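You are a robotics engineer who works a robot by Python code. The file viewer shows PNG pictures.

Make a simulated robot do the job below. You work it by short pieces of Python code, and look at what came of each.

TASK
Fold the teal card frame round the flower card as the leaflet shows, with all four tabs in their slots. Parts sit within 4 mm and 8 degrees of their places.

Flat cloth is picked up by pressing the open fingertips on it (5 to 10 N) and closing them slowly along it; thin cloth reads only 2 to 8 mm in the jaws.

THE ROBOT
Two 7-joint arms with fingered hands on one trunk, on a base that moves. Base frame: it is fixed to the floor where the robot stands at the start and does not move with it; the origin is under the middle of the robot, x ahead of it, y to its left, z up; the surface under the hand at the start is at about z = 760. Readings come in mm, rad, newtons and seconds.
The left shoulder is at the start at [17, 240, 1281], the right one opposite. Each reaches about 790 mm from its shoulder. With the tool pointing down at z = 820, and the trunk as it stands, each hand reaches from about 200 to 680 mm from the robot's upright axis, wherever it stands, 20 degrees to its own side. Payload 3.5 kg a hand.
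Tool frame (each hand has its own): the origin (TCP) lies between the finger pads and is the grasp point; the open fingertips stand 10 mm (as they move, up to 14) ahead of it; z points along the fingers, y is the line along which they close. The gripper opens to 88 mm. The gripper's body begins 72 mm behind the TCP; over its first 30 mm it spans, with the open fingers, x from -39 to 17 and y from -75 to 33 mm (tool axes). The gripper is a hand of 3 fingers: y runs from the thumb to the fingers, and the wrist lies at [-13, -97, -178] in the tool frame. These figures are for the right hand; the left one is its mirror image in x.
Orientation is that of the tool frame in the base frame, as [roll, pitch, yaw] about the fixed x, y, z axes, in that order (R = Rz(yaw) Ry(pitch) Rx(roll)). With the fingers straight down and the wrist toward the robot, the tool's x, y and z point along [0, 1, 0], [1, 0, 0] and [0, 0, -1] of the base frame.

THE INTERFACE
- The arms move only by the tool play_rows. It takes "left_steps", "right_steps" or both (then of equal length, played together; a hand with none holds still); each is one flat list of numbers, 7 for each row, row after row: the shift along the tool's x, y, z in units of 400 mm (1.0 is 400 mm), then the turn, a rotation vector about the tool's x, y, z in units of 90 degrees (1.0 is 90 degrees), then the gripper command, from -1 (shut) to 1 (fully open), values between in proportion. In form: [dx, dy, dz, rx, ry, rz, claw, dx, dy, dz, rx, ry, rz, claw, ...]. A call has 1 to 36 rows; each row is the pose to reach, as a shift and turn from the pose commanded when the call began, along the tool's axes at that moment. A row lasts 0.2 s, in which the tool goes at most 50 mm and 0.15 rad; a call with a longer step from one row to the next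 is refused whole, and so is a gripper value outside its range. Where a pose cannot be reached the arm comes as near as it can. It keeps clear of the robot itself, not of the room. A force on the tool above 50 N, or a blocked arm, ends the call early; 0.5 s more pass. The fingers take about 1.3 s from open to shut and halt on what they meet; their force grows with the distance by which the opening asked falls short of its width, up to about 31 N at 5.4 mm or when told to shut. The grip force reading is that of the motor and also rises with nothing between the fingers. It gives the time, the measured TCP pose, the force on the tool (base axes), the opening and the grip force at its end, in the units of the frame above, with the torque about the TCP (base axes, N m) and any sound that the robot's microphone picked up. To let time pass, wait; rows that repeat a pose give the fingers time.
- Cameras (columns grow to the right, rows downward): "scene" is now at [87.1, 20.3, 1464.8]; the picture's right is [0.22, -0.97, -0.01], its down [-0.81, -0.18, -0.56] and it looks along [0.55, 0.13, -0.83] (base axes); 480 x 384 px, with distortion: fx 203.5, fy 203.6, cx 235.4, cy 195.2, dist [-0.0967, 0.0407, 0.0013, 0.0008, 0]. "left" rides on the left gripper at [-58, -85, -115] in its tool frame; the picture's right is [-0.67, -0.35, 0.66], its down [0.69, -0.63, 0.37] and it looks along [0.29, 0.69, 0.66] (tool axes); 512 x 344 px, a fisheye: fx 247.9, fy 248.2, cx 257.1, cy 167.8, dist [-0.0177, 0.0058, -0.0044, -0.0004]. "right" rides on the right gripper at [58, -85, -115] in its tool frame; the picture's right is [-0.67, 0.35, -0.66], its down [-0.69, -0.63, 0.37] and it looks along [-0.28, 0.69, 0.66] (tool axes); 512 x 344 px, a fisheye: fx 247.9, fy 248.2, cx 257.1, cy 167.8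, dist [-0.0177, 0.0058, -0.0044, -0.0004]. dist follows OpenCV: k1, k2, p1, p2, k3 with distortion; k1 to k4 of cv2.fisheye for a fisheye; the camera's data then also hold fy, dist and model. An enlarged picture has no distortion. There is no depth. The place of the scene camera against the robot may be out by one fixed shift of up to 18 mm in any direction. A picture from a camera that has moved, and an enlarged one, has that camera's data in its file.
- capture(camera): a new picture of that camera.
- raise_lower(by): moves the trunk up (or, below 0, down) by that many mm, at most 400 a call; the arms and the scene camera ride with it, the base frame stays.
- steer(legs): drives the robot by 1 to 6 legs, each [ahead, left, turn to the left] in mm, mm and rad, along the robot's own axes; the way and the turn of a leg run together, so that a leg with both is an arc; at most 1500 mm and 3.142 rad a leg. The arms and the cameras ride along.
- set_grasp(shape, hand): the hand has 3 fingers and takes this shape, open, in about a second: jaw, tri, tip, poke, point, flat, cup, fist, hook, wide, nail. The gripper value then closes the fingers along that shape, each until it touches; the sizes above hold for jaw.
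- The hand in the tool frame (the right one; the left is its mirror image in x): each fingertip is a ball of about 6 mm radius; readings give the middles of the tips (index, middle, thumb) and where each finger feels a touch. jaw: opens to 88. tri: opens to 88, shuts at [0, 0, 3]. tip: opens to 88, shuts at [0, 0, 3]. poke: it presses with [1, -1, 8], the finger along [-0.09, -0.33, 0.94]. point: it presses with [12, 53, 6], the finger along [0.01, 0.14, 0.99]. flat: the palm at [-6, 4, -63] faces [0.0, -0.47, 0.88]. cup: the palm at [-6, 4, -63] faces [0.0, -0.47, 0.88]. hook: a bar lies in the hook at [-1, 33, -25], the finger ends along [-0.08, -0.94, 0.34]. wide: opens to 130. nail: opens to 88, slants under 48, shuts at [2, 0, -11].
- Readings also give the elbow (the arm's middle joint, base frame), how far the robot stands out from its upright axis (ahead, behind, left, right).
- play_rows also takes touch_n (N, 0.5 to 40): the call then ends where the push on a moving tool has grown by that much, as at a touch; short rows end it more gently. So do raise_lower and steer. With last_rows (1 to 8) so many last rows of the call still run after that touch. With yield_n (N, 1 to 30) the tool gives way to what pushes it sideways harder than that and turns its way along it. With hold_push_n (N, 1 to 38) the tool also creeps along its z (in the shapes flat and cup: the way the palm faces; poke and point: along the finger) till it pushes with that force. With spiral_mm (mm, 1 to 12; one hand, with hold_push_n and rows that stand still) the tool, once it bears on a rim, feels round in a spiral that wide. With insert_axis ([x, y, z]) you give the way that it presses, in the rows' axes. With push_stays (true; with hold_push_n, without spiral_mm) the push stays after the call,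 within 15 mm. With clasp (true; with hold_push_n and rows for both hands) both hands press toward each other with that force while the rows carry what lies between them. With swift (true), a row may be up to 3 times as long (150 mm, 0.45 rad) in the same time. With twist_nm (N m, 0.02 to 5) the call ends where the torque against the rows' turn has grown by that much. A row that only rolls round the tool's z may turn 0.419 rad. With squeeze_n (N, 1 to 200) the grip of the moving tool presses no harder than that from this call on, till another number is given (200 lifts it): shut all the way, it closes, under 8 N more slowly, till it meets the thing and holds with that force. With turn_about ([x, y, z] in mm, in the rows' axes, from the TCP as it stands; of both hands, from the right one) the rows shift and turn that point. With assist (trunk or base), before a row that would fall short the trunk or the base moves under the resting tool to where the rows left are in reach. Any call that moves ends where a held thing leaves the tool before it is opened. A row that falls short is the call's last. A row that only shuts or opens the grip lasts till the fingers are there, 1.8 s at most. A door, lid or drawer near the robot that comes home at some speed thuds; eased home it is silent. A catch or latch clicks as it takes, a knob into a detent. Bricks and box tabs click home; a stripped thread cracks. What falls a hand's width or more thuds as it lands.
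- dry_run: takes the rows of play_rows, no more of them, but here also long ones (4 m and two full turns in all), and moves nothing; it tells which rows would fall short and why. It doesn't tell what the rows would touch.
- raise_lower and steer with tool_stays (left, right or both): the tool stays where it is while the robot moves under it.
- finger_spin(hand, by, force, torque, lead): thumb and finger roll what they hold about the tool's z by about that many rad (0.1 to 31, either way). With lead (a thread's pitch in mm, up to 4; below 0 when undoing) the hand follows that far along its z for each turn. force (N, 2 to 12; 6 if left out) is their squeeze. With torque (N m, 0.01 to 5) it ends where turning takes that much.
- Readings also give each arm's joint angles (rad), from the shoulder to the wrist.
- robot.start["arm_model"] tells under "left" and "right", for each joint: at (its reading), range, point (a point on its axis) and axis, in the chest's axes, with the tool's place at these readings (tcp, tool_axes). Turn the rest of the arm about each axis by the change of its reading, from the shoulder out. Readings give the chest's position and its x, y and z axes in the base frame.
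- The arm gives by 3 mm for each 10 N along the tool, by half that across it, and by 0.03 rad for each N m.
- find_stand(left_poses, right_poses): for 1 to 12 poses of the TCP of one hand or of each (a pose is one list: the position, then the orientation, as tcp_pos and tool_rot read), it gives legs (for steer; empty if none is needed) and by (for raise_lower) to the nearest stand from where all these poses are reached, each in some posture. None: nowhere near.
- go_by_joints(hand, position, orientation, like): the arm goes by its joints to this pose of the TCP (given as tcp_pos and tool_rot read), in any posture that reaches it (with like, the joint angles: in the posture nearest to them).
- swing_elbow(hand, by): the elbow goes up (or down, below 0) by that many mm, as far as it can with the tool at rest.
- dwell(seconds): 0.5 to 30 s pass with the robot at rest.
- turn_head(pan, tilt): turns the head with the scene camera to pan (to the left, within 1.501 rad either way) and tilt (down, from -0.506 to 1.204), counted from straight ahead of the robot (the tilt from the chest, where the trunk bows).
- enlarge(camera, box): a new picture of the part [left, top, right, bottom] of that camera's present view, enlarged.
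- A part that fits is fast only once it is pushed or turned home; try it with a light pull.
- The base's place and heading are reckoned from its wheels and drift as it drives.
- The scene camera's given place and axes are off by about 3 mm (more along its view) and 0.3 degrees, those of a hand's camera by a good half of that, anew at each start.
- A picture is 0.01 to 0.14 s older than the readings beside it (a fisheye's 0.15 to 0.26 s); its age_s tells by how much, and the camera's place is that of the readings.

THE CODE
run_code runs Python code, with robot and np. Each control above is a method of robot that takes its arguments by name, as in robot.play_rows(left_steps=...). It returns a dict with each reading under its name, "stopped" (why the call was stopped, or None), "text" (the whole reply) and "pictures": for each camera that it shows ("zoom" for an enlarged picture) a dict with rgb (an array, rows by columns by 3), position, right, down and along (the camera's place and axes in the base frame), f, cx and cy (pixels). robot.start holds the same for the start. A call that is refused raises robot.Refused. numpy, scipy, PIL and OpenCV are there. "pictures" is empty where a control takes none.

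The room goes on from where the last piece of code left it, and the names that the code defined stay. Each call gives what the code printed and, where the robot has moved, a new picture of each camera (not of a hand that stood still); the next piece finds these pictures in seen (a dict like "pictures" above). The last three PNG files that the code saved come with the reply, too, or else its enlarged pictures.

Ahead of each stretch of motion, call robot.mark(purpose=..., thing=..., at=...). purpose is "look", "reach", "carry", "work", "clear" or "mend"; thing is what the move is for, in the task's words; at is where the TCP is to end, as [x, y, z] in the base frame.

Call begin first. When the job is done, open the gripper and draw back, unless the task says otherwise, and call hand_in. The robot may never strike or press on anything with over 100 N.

Request:
begin()

```text
The code runs in /workdir/runs/start0.
clock: 0.0
left_tcp_pos: [388.1, 406.6, 1015.4]
left_tool_rot: [-3.139, 0.003, 1.57]
left_contact_force: [1.1, -0.4, -0.3]
left_ft_torque: [-0.01, 0.0, -0.02]
left_gripper_width: 87.7
left_grasp_force: 0.1
left_shape: jaw
left_fingertips: [[-4.7, 48.3, 1.5], [8.8, 49.6, 2.7], [0.1, -50.2, 1.3]]
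left_joint angles: [-0.075, 0.981, 0.162, 2.129, 1.299, -1.541, 0.82]
left_elbow: [22.4, 492.4, 1118.0]
right_tcp_pos: [526.7, -68.7, 991.4]
right_tool_rot: [-3.14, 0.002, 1.568]
right_contact_force: [0.6, -0.6, -0.6]
right_ft_torque: [0.01, 0.01, -0.02]
right_gripper_width: 87.6
right_grasp_force: 0.0
right_shape: jaw
right_fingertips: [[5.0, 49.0, 2.4], [-8.9, 49.7, 2.6], [-0.3, -49.9, 1.6]]
right_joint angles: [0.705, 0.248, -0.548, 1.646, 2.693, 1.894, -3.004]
right_elbow: [239.1, -274.1, 1066.3]
trunk travel left (down, up): [-355.0, 99.0]
robot x, y, heading: [0.6, 2.4, -0.001]
stands out: [590.0, 230.0, 570.0, 340.0]
chest position: [-20.0, 1.1, 1280.0]
chest axes: [[0.9996, 0.0, -0.0292], [0.0, 1.0, -0.0013], [0.0292, 0.0013, 0.9996]]
head pan, tilt: [0.223, 0.948]
at 0 s; pictures: scene, right, left
```

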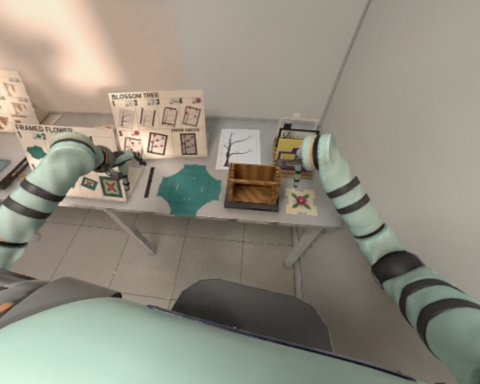

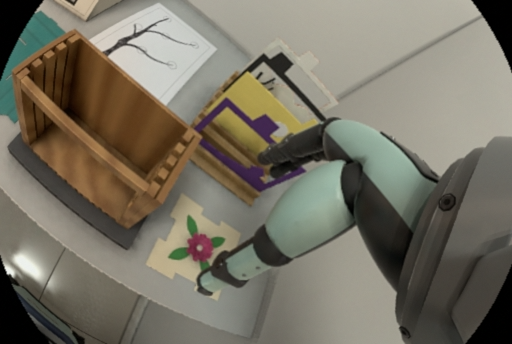

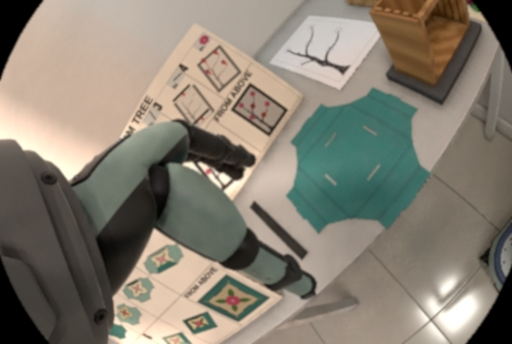

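```python
from PIL import Image
print(robot.start.keys())
print({k:v for k,v in robot.start['pictures']['scene'].items() if k!='rgb'})
r=robot.enlarge(camera='scene',box=[0,110,140,215])
Image.fromarray(r['pictures']['zoom']['rgb']).save('a.png')
r=robot.enlarge(camera='scene',box=[140,140,240,220])
Image.fromarray(r['pictures']['zoom']['rgb']).save('b.png')
r=robot.enlarge(camera='scene',box=[240,150,330,220])
Image.fromarray(r['pictures']['zoom']['rgb']).save('c.png')
print(r['text'])
```

```text
dict_keys(['stopped', 'text', 'clock', 'left_tcp_pos', 'left_tool_rot', 'left_contact_force', 'left_ft_torque', 'left_gripper_width', 'left_grasp_force', 'left_shape', 'left_fingertips', 'left_joint angles', 'left_elbow', 'right_tcp_pos', 'right_tool_rot', 'right_contact_force', 'right_ft_torque', 'right_gripper_width', 'right_grasp_force', 'right_shape', 'right_fingertips', 'right_joint angles', 'right_elbow', 'trunk travel left (down, up)', 'robot x, y, heading', 'stands out', 'chest position', 'chest axes', 'head pan, tilt', 'pictures', 'arm_model'])
{'position': array([  87.1,   20.3, 1464.8]), 'right': array([ 0.2222, -0.975 , -0.0053]), 'down': array([-0.8084, -0.1812, -0.56  ]), 'along': array([ 0.545 ,  0.1287, -0.8285]), 'f': 203.5, 'cx': 235.4, 'cy': 195.2, 'fy': 203.6, 'dist': array([-0.0967,  0.0407,  0.0013,  0.0008,  0.    ]), 'model': 'radial', 'age_s': 0.038}
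5.20 times; it has an f, cx and cy of its own
at 0 s; pictures: a.png, b.png, c.png
```

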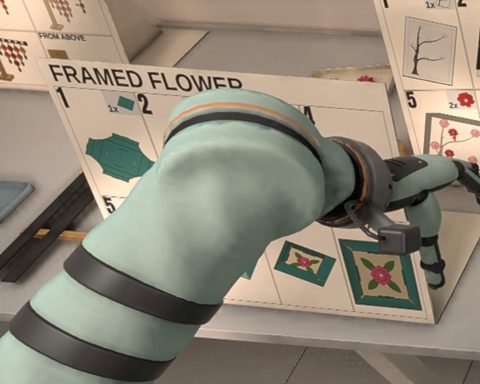

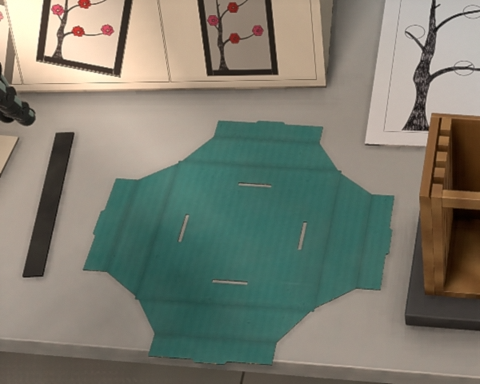

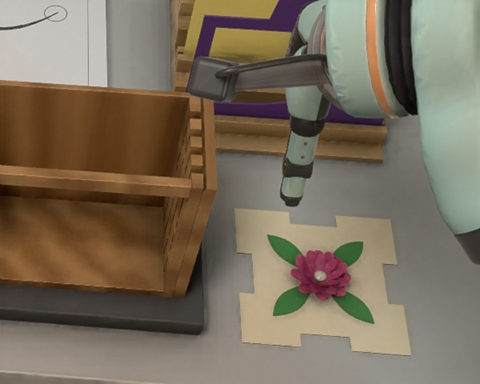

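```python
r=robot.enlarge(camera='left',box=[100,225,290,344])
Image.fromarray(r['pictures']['zoom']['rgb']).save('a.png')
r=robot.enlarge(camera='left',box=[270,80,440,240])
Image.fromarray(r['pictures']['zoom']['rgb']).save('b.png')
r=robot.enlarge(camera='right',box=[130,180,270,310])
Image.fromarray(r['pictures']['zoom']['rgb']).save('c.png')
print(robot.start['arm_model'])
```

```text
{'left': {'at': [-0.07453, 0.98105, 0.16144, 2.12913, 1.29783, -1.54165, 0.81978], 'range': [[-1.15192, 2.96706], [-0.40143, 2.56563], [-2.56563, 2.56563], [0.03491, 2.51327], [-2.86234, 2.86234], [-2.86234, 2.86234], [-3.00197, 3.00197]], 'point': [[37.8, 171.4, 1.4], [36.4, 238.8, 1.5], [31.2, 313.9, -48.5], [47.8, 492.3, -163.2], [141.3, 482.7, -143.9], [310.7, 415.4, -76.2], [345.0, 415.4, -119.2]], 'axis': [[0.0005, -0.955, -0.2967], [0.9973, 0.0221, -0.0695], [0.057, -0.8311, 0.5531], [0.1154, -0.5449, -0.8305], [-0.8712, 0.3461, -0.3481], [-0.8067, -0.591, -0.0056], [-0.6247, -0.001, 0.7809]], 'slides': [False, False, False, False, False, False, False], 'tcp': [412.7, 402.9, -251.2], 'tool_axes': [[-0.0002, 1.0, 0.0012], [0.9996, 0.0002, 0.0289], [0.0289, 0.0012, -0.9996]]}, 'right': {'at': [0.70511, 0.24801, -0.54734, 1.64602, 2.69374, 1.89386, -3.00441], 'range': [[-1.15192, 2.96706], [-0.40143, 2.56563], [-2.56563, 2.56563], [0.03491, 2.51327], [-2.86234, 2.86234], [-2.86234, 2.86234], [-3.00197, 3.00197]], 'point': [[37.9, -174.6, 0.9], [50.8, -240.6, 5.4], [109.3, -256.3, -61.5], [264.3, -273.8, -206.3], [337.5, -215.5, -185.5], [450.6, -83.9, -97.8], [485.0, -83.8, -140.7]], 'axis': [[-0.0005, -0.9557, 0.2943], [-0.7605, -0.1908, -0.6207], [0.6485, -0.1741, -0.741], [0.4242, -0.7256, 0.5417], [0.5815, 0.6769, 0.4513], [0.2201, 0.8586, -0.4631], [0.625, 0.0014, -0.7806]],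 'slides': [False, False, False, False, False, False, False], 'tcp': [552.7, -70.9, -272.6], 'tool_axes': [[-0.0002, 1.0, 0.0016], [0.9996, 0.0002, 0.0294], [0.0294, 0.0016, -0.9996]]}}
at 0 s; pictures: a.png, b.png, c.png
```

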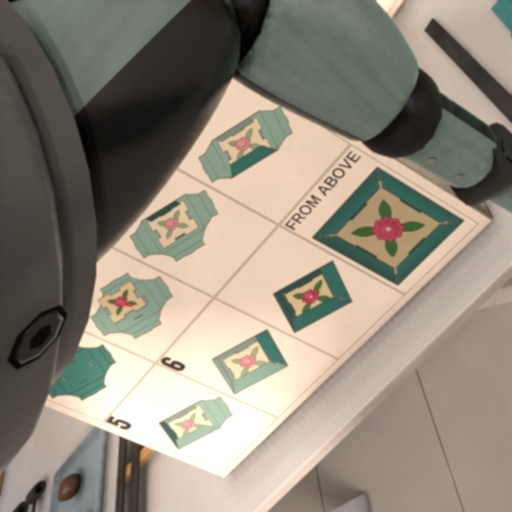

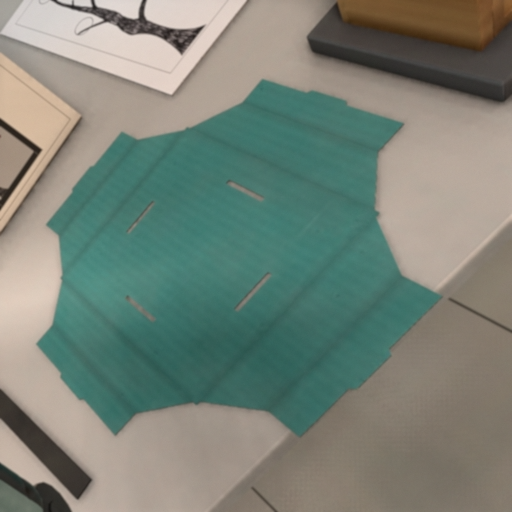

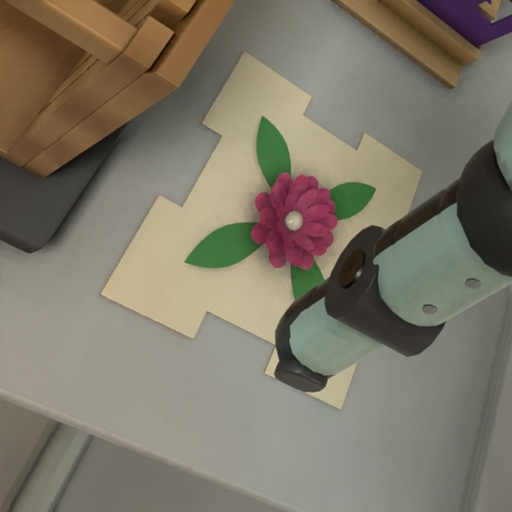

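```python
def zz(cam,box,name=None,rot=0):
    r=robot.enlarge(camera=cam,box=[int(b) for b in box])
    p=r['pictures']['zoom']
    if name:
        im=Image.fromarray(p['rgb'])
        if rot: im=im.rotate(rot,expand=True,resample=Image.BICUBIC)
        im.save(name)
    return p
def sheet(cam,boxes,name,rot=0,cols=2):
    ims=[]
    for b in boxes:
        p=zz(cam,b)
        im=Image.fromarray(p['rgb'])
        if rot: im=im.rotate(rot,resample=Image.BICUBIC)
        ims.append(im)
    w=max(i.size[0] for i in ims);h=max(i.size[1] for i in ims)
    rows=(len(ims)+cols-1)//cols
    S=Image.new('RGB',(w*cols,h*rows))
    for k,i in enumerate(ims): S.paste(i,((k%cols)*w,(k//cols)*h))
    S.save(name)
def bx(x,y,s): return [x-s,y-s,x+s,y+s]
sheet('left',[bx(122,312,22),bx(135,289,22),bx(151,272,22),bx(167,258,22)],'a.png',rot=-50)
sheet('left',[bx(163,322,21),bx(179,318,22),bx(201,318,22),bx(232,300,38)],'b.png',rot=-50)
```

```text
at 0 s; pictures: a.png, b.png
```

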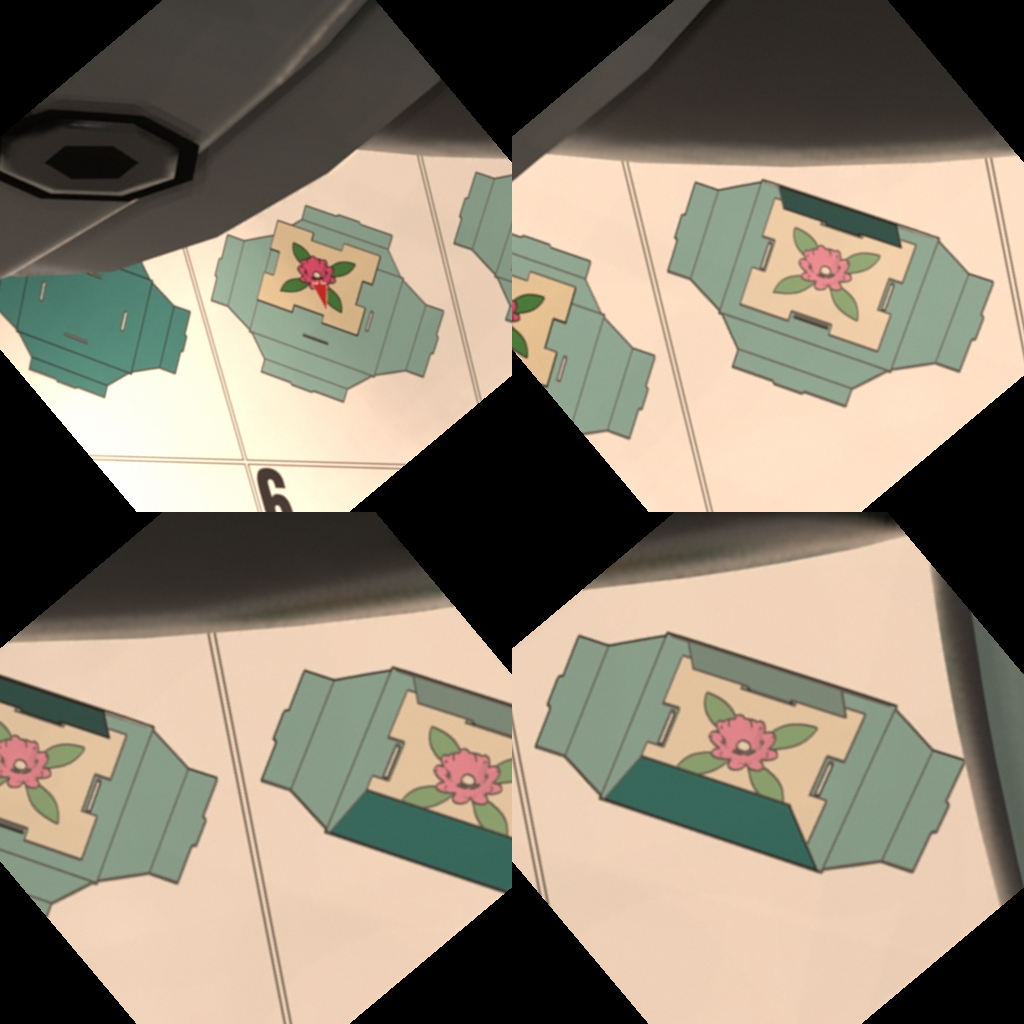

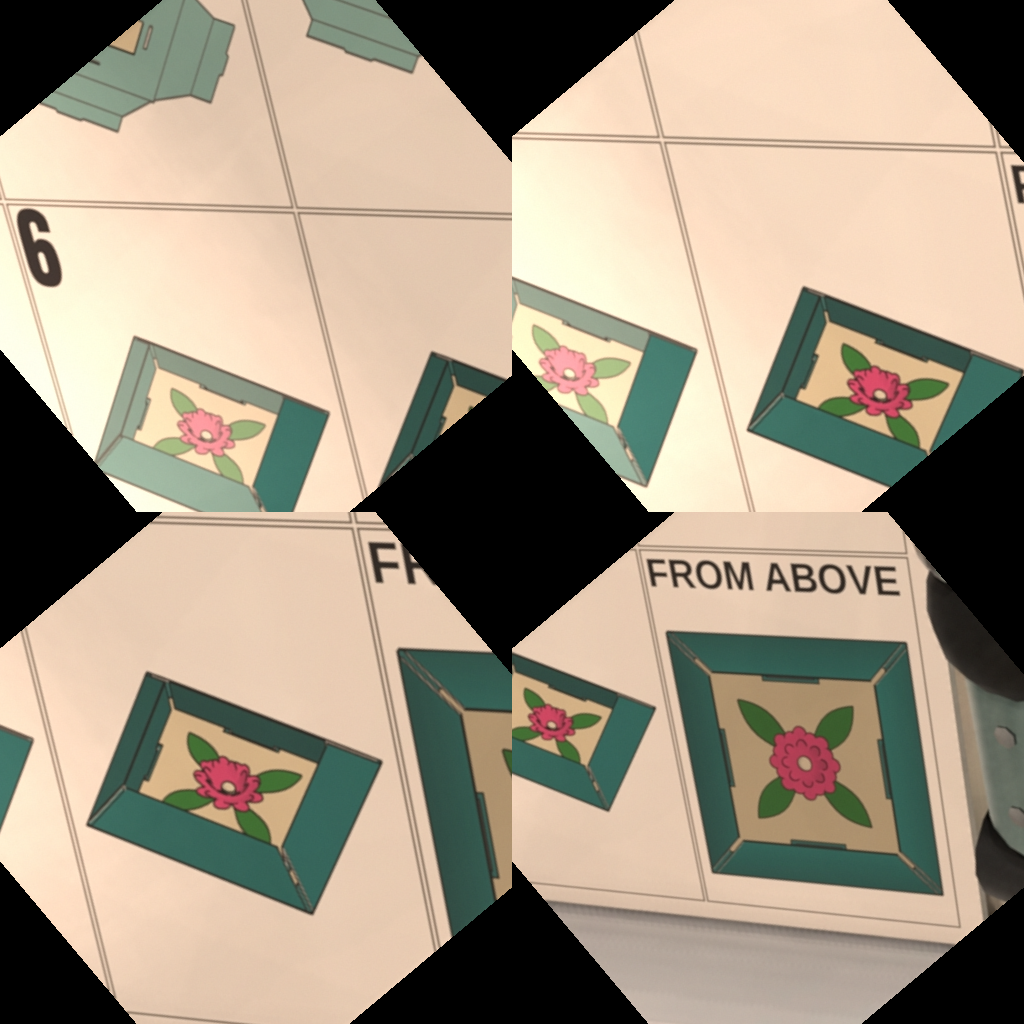

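```python
import cv2
from scipy.spatial.transform import Rotation as Rot
np.set_printoptions(precision=2,suppress=True,linewidth=160)
def proj(p,P):
    P=np.atleast_2d(np.array(P,float))-p['position']
    x=P@p['right'];y=P@p['down'];z=P@p['along']
    fy=p.get('fy',p['f']); m=p.get('model',None); d=p.get('dist',None)
    if m is not None and 'fish' in m:
        r=np.hypot(x,y); th=np.arctan2(r,z)
        td=th*(1+d[0]*th**2+d[1]*th**4+d[2]*th**6+d[3]*th**8)
        s=td/np.maximum(r,1e-9)
        return np.c_[p['f']*x*s+p['cx'],fy*y*s+p['cy']]
    a=x/z;b=y/z
    if d is not None and len(d)==5:
        r2=a*a+b*b;k=1+d[0]*r2+d[1]*r2**2+d[4]*r2**3
        a,b=a*k+2*d[2]*a*b+d[3]*(r2+2*a*a), b*k+d[2]*(r2+2*b*b)+2*d[3]*a*b
    return np.c_[p['f']*a+p['cx'],fy*b+p['cy']]
def ray(p,uv):
    fy=p.get('fy',p['f']); m=p.get('model',None); d=p.get('dist',None)
    K=np.array([[p['f'],0,p['cx']],[0,fy,p['cy']],[0,0,1.]])
    uv=np.array(uv,float).reshape(-1,1,2)
    if m is not None and 'fish' in m: n=cv2.fisheye.undistortPoints(uv,K,np.array(d,float))
    elif d is not None and len(d)==5: n=cv2.undistortPoints(uv,K,np.array(d,float))
    else: n=cv2.undistortPoints(uv,K,None)
    n=n.reshape(-1,2)
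    D=n[:,:1]*p['right']+n[:,1:]*p['down']+p['along']
    return D/np.linalg.norm(D,axis=1,keepdims=True)
def onz(p,uv,z):
    D=ray(p,uv); t=(z-p['position'][2])/D[:,2]
    return p['position']+D*t[:,None]
def tri(obs):
    A=np.zeros((3,3));b=np.zeros(3)
    for p,uv in obs:
        d=ray(p,uv)[0];M=np.eye(3)-np.outer(d,d);A+=M;b+=M@p['position']
    X=np.linalg.solve(A,b)
    res=[np.linalg.norm(np.cross(X-p['position'],ray(p,uv)[0])) for p,uv in obs]
    return X,np.array(res)
def zat(cam,P,half,name=None):
    c=robot.capture(camera=cam)['pictures'][cam]
    uv=proj(c,P)[0]
    H,W=c['rgb'].shape[:2]
    hx=half; hy=half*(0.8 if cam=='scene' else 1)
    l=max(0,uv[0]-hx);t=max(0,uv[1]-hy);r_=min(W,uv[0]+hx);b=min(H,uv[1]+hy)
    return zz(cam,[l,t,r_,b],name)
def ortho(p,c,half,z,s=4,grid=20,name=None):
    n=int(2*half*s)
    u=(np.arange(n)+.5)/s-half
    X,Y=np.meshgrid(c[0]-u,c[1]-u,indexing='ij')
    uv=proj(p,np.c_[X.ravel(),Y.ravel(),np.full(X.size,z)]).astype(np.float32).reshape(n,n,2)
    im=cv2.remap(np.ascontiguousarray(p['rgb']),uv[...,0],uv[...,1],cv2.INTER_CUBIC)
    if grid:
        for x in range(int(np.ceil((c[0]-half)/grid))*grid,int(c[0]+half),grid):
            r=int((c[0]+half-x)*s); cv2.line(im,(0,r),(12,r),(255,255,0),1); cv2.putText(im,str(x),(14,r+4),0,.4,(255,255,0),1)
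            for y in range(int(np.ceil((c[1]-half)/grid))*grid,int(c[1]+half),grid):
                q=int((c[1]+half-y)*s); cv2.circle(im,(q,r),1,(255,255,0),-1)
        for y in range(int(np.ceil((c[1]-half)/grid))*grid,int(c[1]+half),grid):
            q=int((c[1]+half-y)*s); cv2.line(im,(q,0),(q,12),(255,255,0),1); cv2.putText(im,str(y),(q-12,24),0,.4,(255,255,0),1)
    if name: Image.fromarray(im).save(name)
    return im
ps=zz('scene',[150,155,230,220])
pl=zz('left',[280,82,436,238])
print({k:v for k,v in ps.items() if k!='rgb'})
print({k:v for k,v in pl.items() if k!='rgb'})
print(onz(ps,[240,192],760),onz(pl,[256,256],760))
c=onz(ps,[240,200],760)[0]
ortho(ps,c,150,760,3,name='a.png');ortho(pl,c,150,760,3,name='b.png')
```

```text
{'position': array([  87.1,   20.3, 1464.8]), 'right': array([ 0.22, -0.97, -0.01]), 'down': array([-0.81, -0.18, -0.56]), 'along': array([ 0.55,  0.13, -0.83]), 'f': 1178.6, 'cx': 508.3, 'cy': 238.1, 'age_s': 0.038}
{'position': array([ 304.4,  348. , 1129.8]), 'right': array([-0.35, -0.67, -0.65]), 'down': array([-0.63,  0.69, -0.37]), 'along': array([ 0.69,  0.28, -0.66]), 'f': 601.0, 'cx': -55.9, 'cy': 282.7, 'age_s': 0.21}
[[547.44 333.36 760.  ]] [[507.01 312.99 760.  ]]
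at 0 s; pictures: a.png, b.png
```

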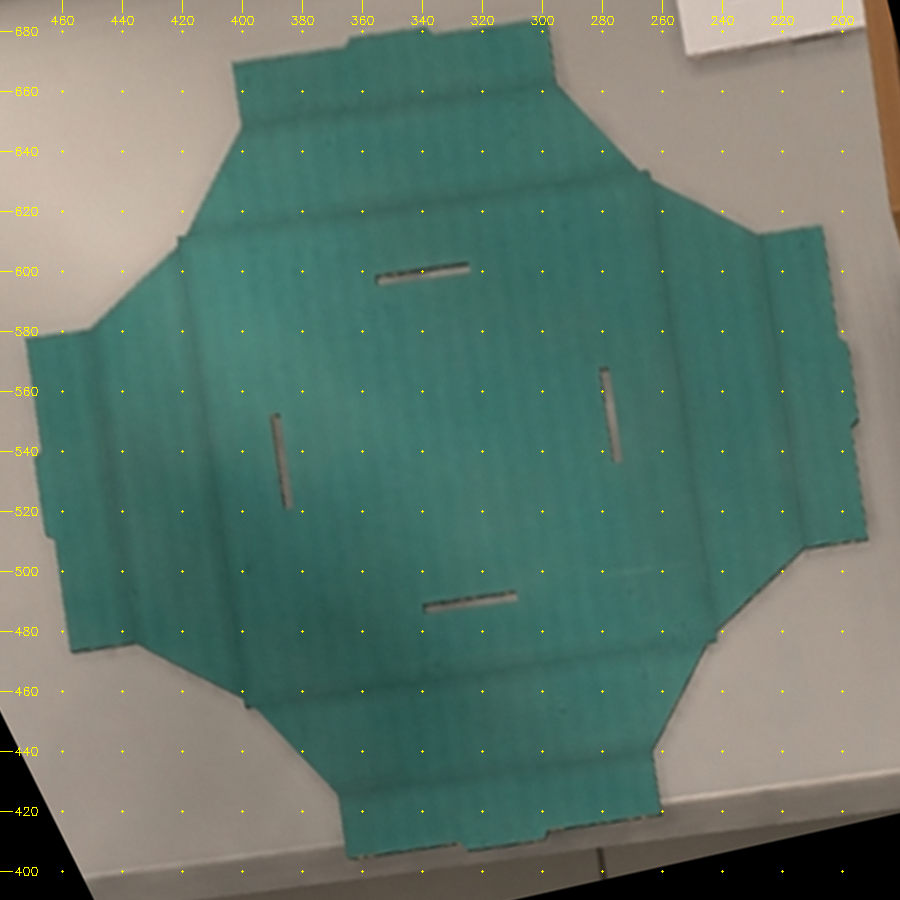

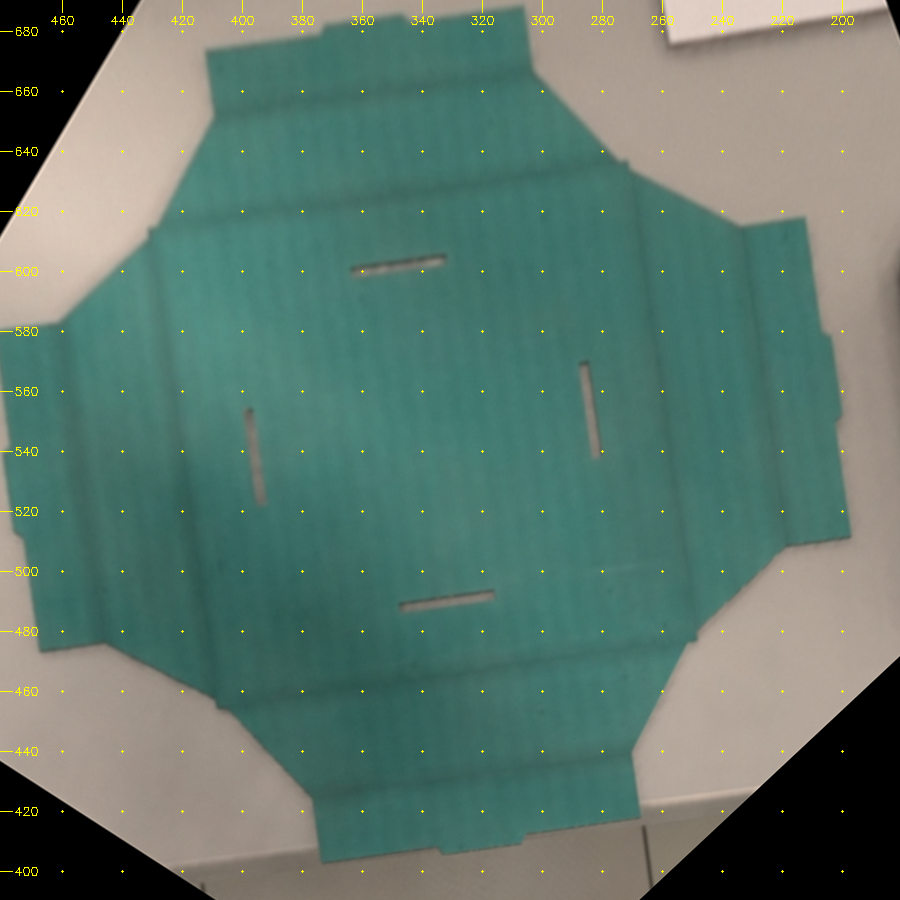

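```python
sheet('left',[bx(279,230,40),bx(355,120,35),bx(400,200,35),bx(305,190,35)],'a.png')
pr=zz('right',[140,190,260,310])
pc=zz('scene',[262,170,342,234])
print(onz(pr,[256,256],760),onz(pc,[240,192],760))
c=onz(pr,[256,256],760)[0]
A=ortho(pr,c,100,760,4);B=ortho(pc,c,100,760,4)
Image.fromarray(np.hstack([A,B])).save('b.png')
S=robot.capture(camera='scene')['pictures']['scene']
Image.fromarray(S['rgb']).resize((1200,960),Image.BICUBIC).save('c.png')
```

```text
[[ 556.94 -139.24  760.  ]] [[ 578.15 -148.42  760.  ]]
at 0 s; pictures: a.png, b.png, c.png
```

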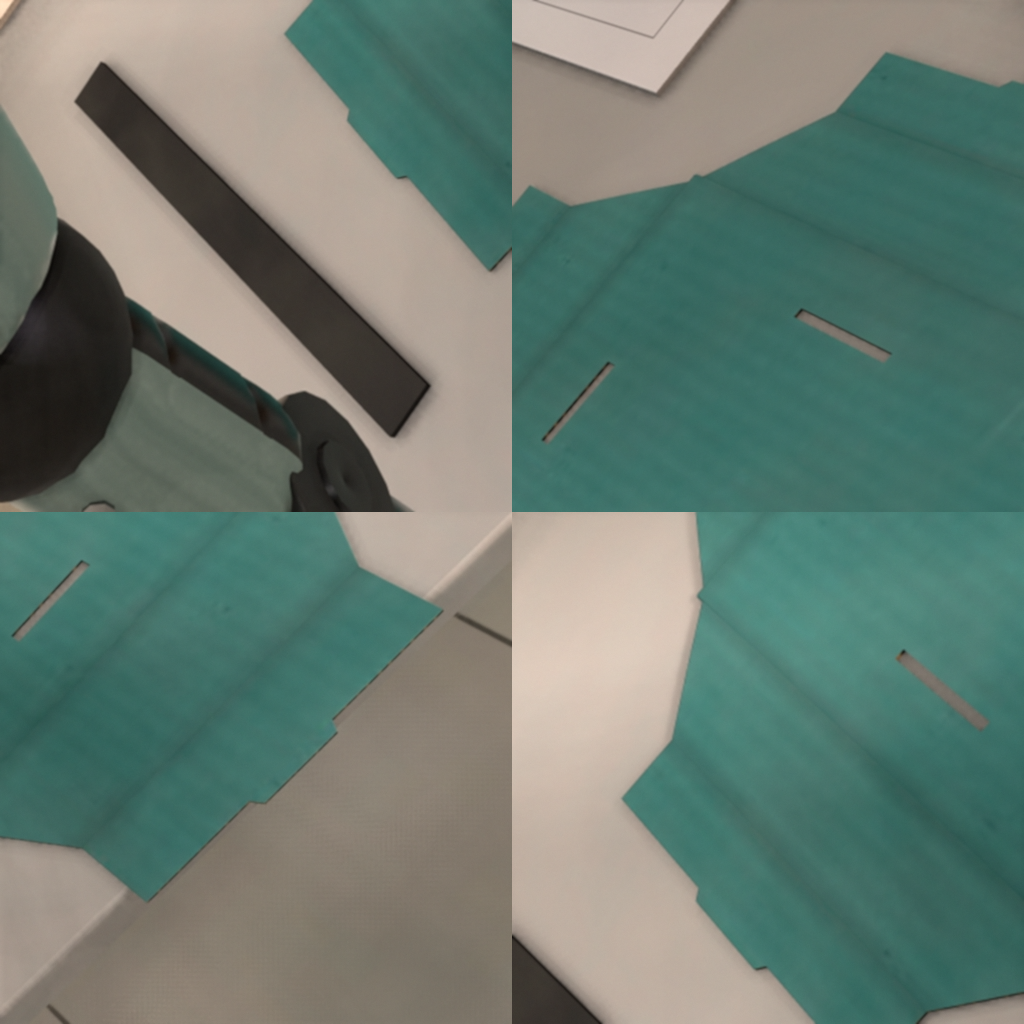

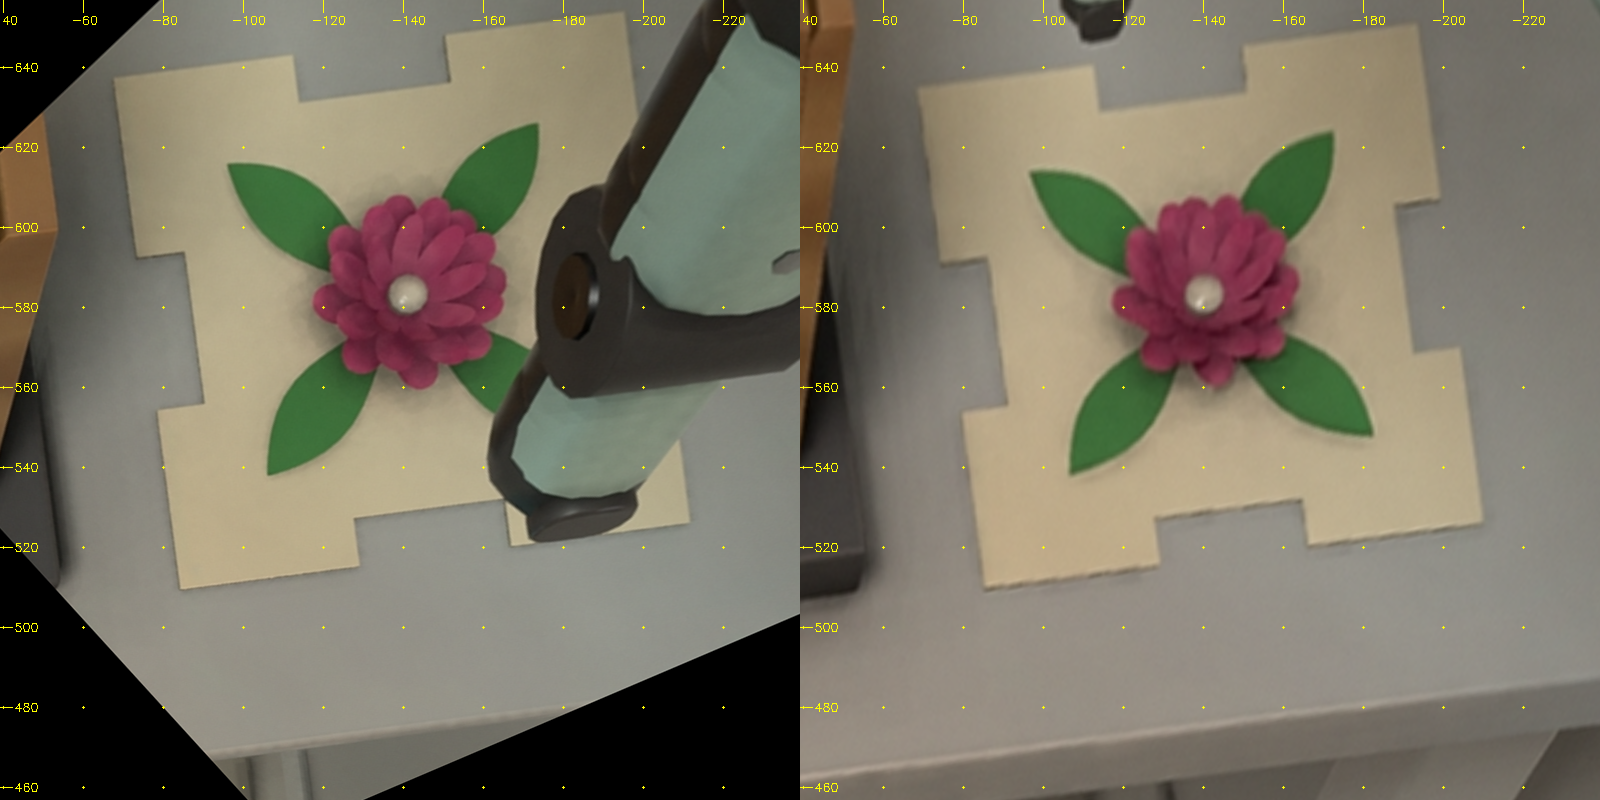

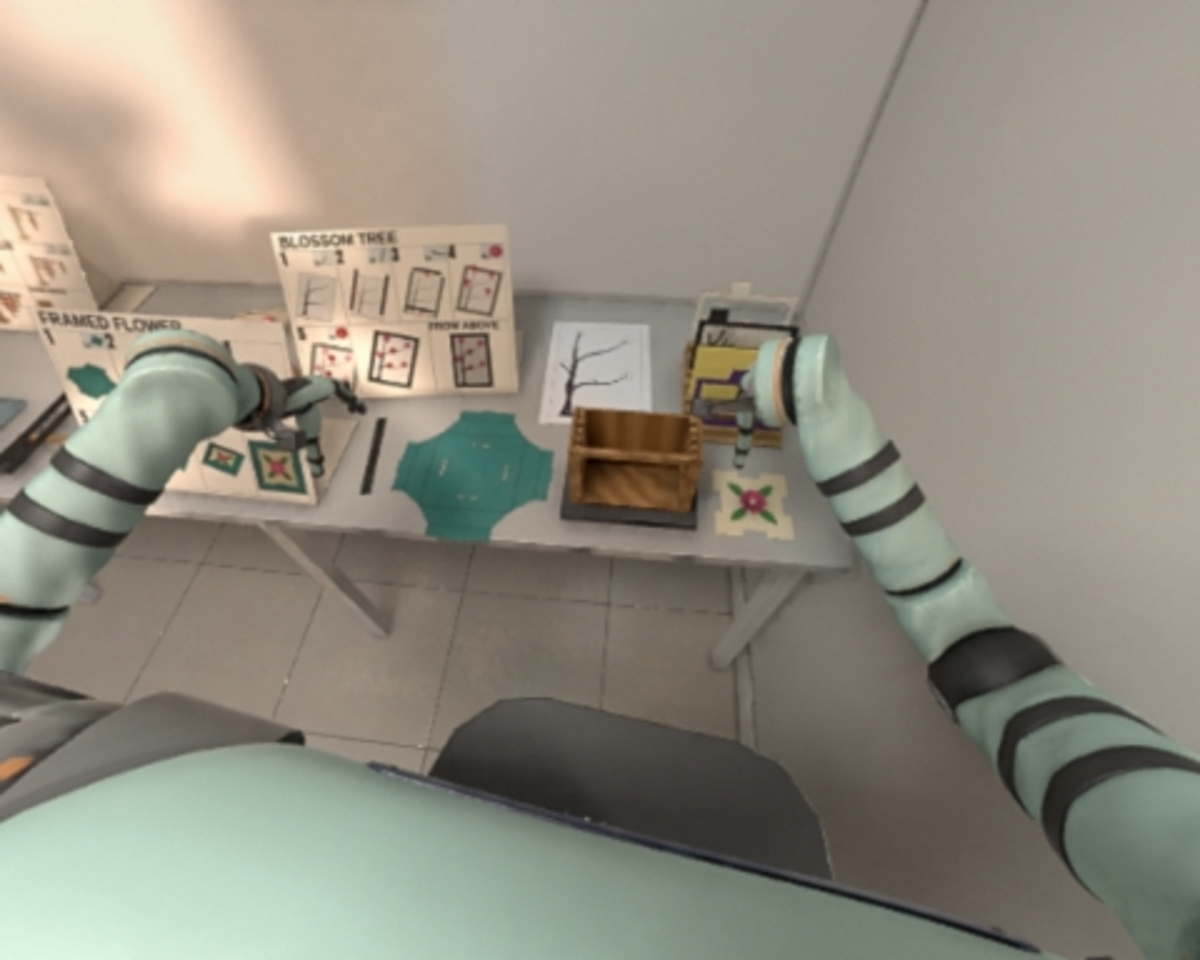

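```python
p1=zz('left',[260,0,400,140],'a.png')
p2=zz('right',[0,0,230,230],'b.png')
p3=zz('scene',[205,120,295,215],'c.png')
print(p1['rgb'].shape,p2['rgb'].shape,p3['rgb'].shape)
```

```text
(512, 512, 3) (512, 512, 3) (384, 480, 3)
at 0 s; pictures: a.png, b.png, c.png
```

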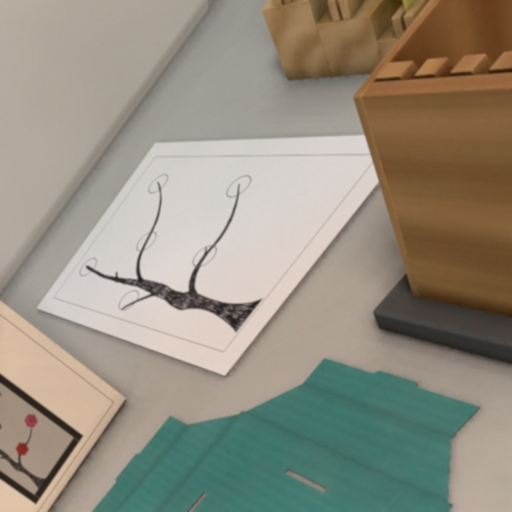

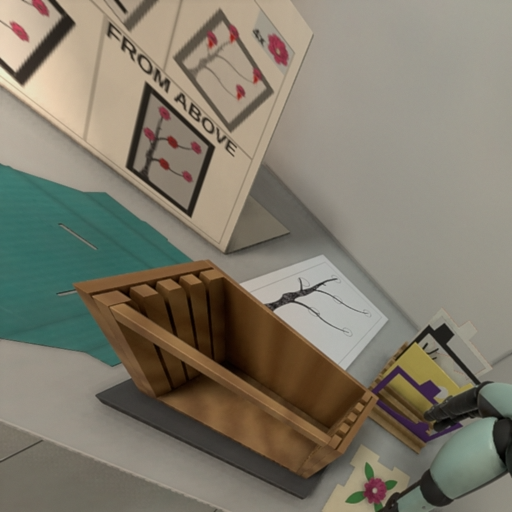

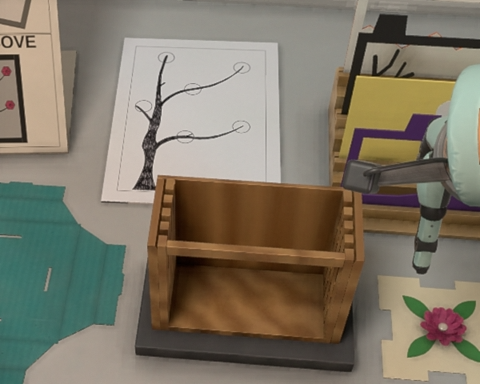

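```python
print('paper far-left',tri([(p1,[155,142]),(p2,[323,255])]),tri([(p1,[155,142]),(p3,[124,39])]))
print('box back-left top',tri([(p1,[355,96]),(p2,[208,260])]),tri([(p1,[355,96]),(p3,[158,177])]))
print('box back-right top',tri([(p2,[378,397]),(p3,[361,193])]))
print('box front-left top',tri([(p2,[75,283]),(p3,[148,246])]))
print('box front-right top',tri([(p2,[335,455]),(p3,[363,262])]))
print('leaflet corner',tri([(p1,[126,400]),(p2,[223,254])]))
p4=zz('right',[0,30,90,120])
A=ortho(p4,[550,300],120,760,3.3);B=ortho(pl,[550,300],120,760,3.3)
Image.fromarray(np.hstack([A,B])).save('b.png')
sheet('right',[bx(198,246,24)],'a.png',cols=1)
sheet('scene',[[288,191,312,211]],'c.png',cols=1)
```

```text
paper far-left (array([764.56, 185.54, 890.97]), array([3.19, 3.19])) (array([704.65, 216.31, 940.43]), array([20.23, 20.23]))
box back-left top (array([585.1 , 164.27, 918.48]), array([0.14, 0.14])) (array([589.24, 159.51, 911.92]), array([3.02, 3.02]))
box back-right top (array([608.54, -24.39, 915.15]), array([4.5, 4.5]))
box front-left top (array([498.44, 146.17, 924.35]), array([2.8, 2.8]))
box front-right top (array([517.8 , -32.08, 924.45]), array([3.03, 3.03]))
leaflet corner (array([737.33, 319.59, 763.61]), array([0.64, 0.64]))
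at 0 s; pictures: b.png, a.png, c.png
```

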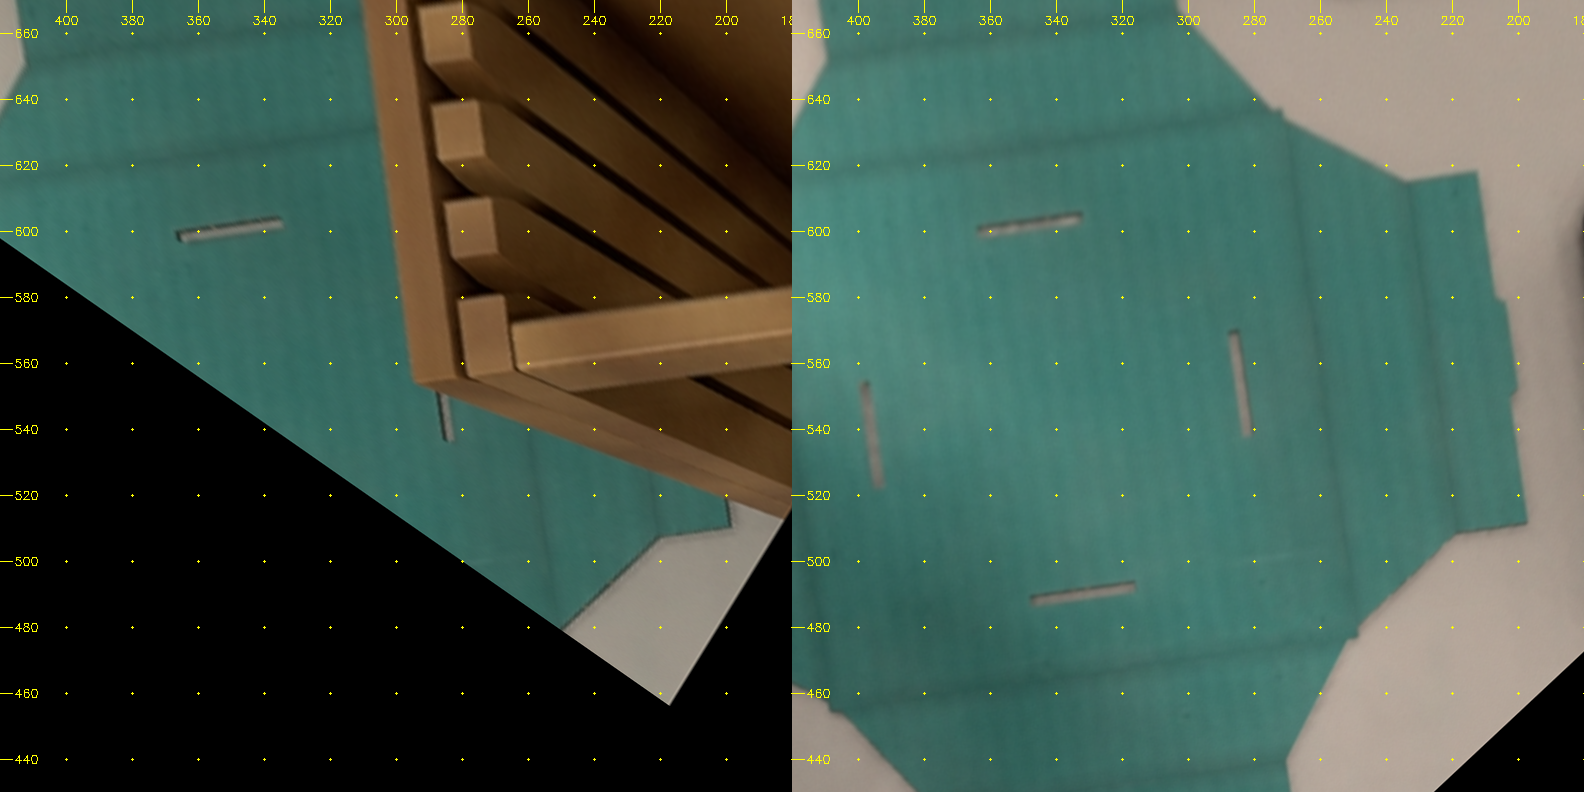

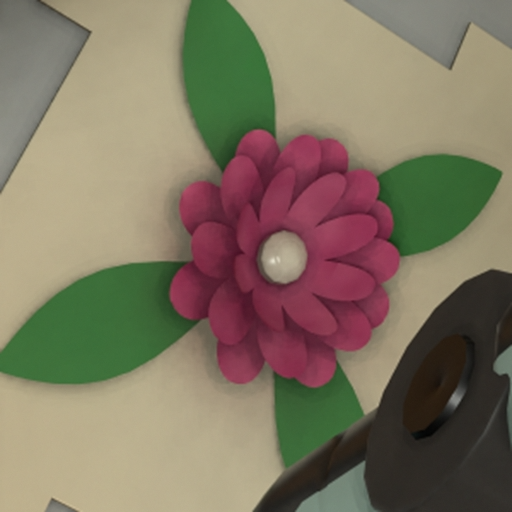

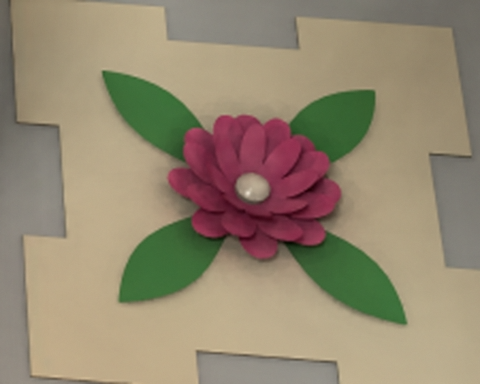

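```python
from scipy.optimize import least_squares
from scipy.ndimage import map_coordinates, gaussian_filter
def R2(t): return np.array([[np.cos(t),-np.sin(t)],[np.sin(t),np.cos(t)]])
def orthoF(p,c,th,half,z,s=4,grid=10,name=None,off=(0,0)):
    n=int(2*half*s)
    u=(np.arange(n)+.5)/s-half
    A,B=np.meshgrid(off[0]-u,off[1]-u,indexing='ij')
    XY=np.c_[A.ravel(),B.ravel()]@R2(th).T+np.array(c[:2])
    uv=proj(p,np.c_[XY,np.full(A.size,z)]).astype(np.float32).reshape(n,n,2)
    im=cv2.remap(np.ascontiguousarray(p['rgb']),uv[...,0],uv[...,1],cv2.INTER_CUBIC)
    if grid:
        for x in range(int(np.ceil((off[0]-half)/grid))*grid,int(off[0]+half),grid):
            r=int((off[0]+half-x)*s); cv2.putText(im,str(x),(2,r+4),0,.35,(255,255,0),1)
            for y in range(int(np.ceil((off[1]-half)/grid))*grid,int(off[1]+half),grid):
                q=int((off[1]+half-y)*s); im[max(r-1,0):r+1,max(q-1,0):q+1]=(255,255,0)
        for y in range(int(np.ceil((off[1]-half)/grid))*grid,int(off[1]+half),grid):
            q=int((off[1]+half-y)*s); cv2.putText(im,str(y),(q-10,12),0,.35,(255,255,0),1)
    if name: Image.fromarray(im).save(name)
    return im
def tealness(rgb):
    f=rgb.astype(float); return (f[...,1]-f[...,0])/(f.sum(-1)+30)*3
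def edgepts(p,segs,z,feat,rng=4,n=8):
    # segs: world xy pairs; returns measured edge points (world xy on plane z), and index
    out=[]
    for k,(a,b) in enumerate(segs):
        a=np.array(a);b=np.array(b);d=(b-a)/np.linalg.norm(b-a);nn=np.array([d[1],-d[0]])
        for t in np.linspace(.12,.88,n):
            q=a+(b-a)*t; s=np.arange(-rng,rng+.01,.1)
            pts=q+s[:,None]*nn
            uv=proj(p,np.c_[pts,np.full(len(s),z)])
            H,W=feat.shape
            if uv.min()<1 or uv[:,0].max()>W-2 or uv[:,1].max()>H-2: continue
            v=map_coordinates(feat,[uv[:,1],uv[:,0]],order=1)
            g=np.abs(np.gradient(gaussian_filter(v,3)))
            i=np.argmax(g)
            if i<3 or i>len(s)-4: continue
            out.append((k,*(q+s[i]*nn),g[i]*10))
    return np.array(out)
def blank_segs(hb,L1,L2,w2,wb):
    S=[]
    for k in range(4):
        Rk=R2(k*np.pi/2)
        for a,b in [((L2,-w2),(L2,-16)),((L2,16),(L2,w2)),((L1,-w2),(L2,-w2)),((L2,w2),(L1,w2)),((hb,-wb),(L1,-w2)),((L1,w2),(hb,wb))]:
            S.append((Rk@a,Rk@b))
    return S
def place(S,x): return [(R2(x[2])@a+x[:2],R2(x[2])@b+x[:2]) for a,b in S]
def segres(E,S):
    r=[]
    for k,x,y,g in E:
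        a,b=S[int(k)];d=(b-a)/np.linalg.norm(b-a);r.append((x-a[0])*d[1]-(y-a[1])*d[0])
    return np.array(r)
x=np.array([546.,339.5,np.radians(8),114,137,53.5,77])
for it in range(3):
    f=lambda x: place(blank_segs(80,x[3],x[4],x[5],x[6]),x)
    E=edgepts(pl,f(x),761.5,tealness(pl['rgb']))
    so=least_squares(lambda x: segres(E,f(x)),x,loss='soft_l1',f_scale=.3);x=so.x
print(x,np.degrees(x[2]),np.std(so.fun),len(E))
FB=x[:3].copy()
orthoF(pl,FB,FB[2],145,761.5,4,name='a.png')
pq=zz('left',[325,105,405,165])
orthoF(pq,FB,FB[2],55,761.5,9,name='b.png',off=(0,-95),grid=5)
```

```text
[544.48 339.86   0.14 114.21 135.78  53.28  77.47] 8.101136829321174 0.17513058397346695 192
at 0 s; pictures: a.png, b.png
```

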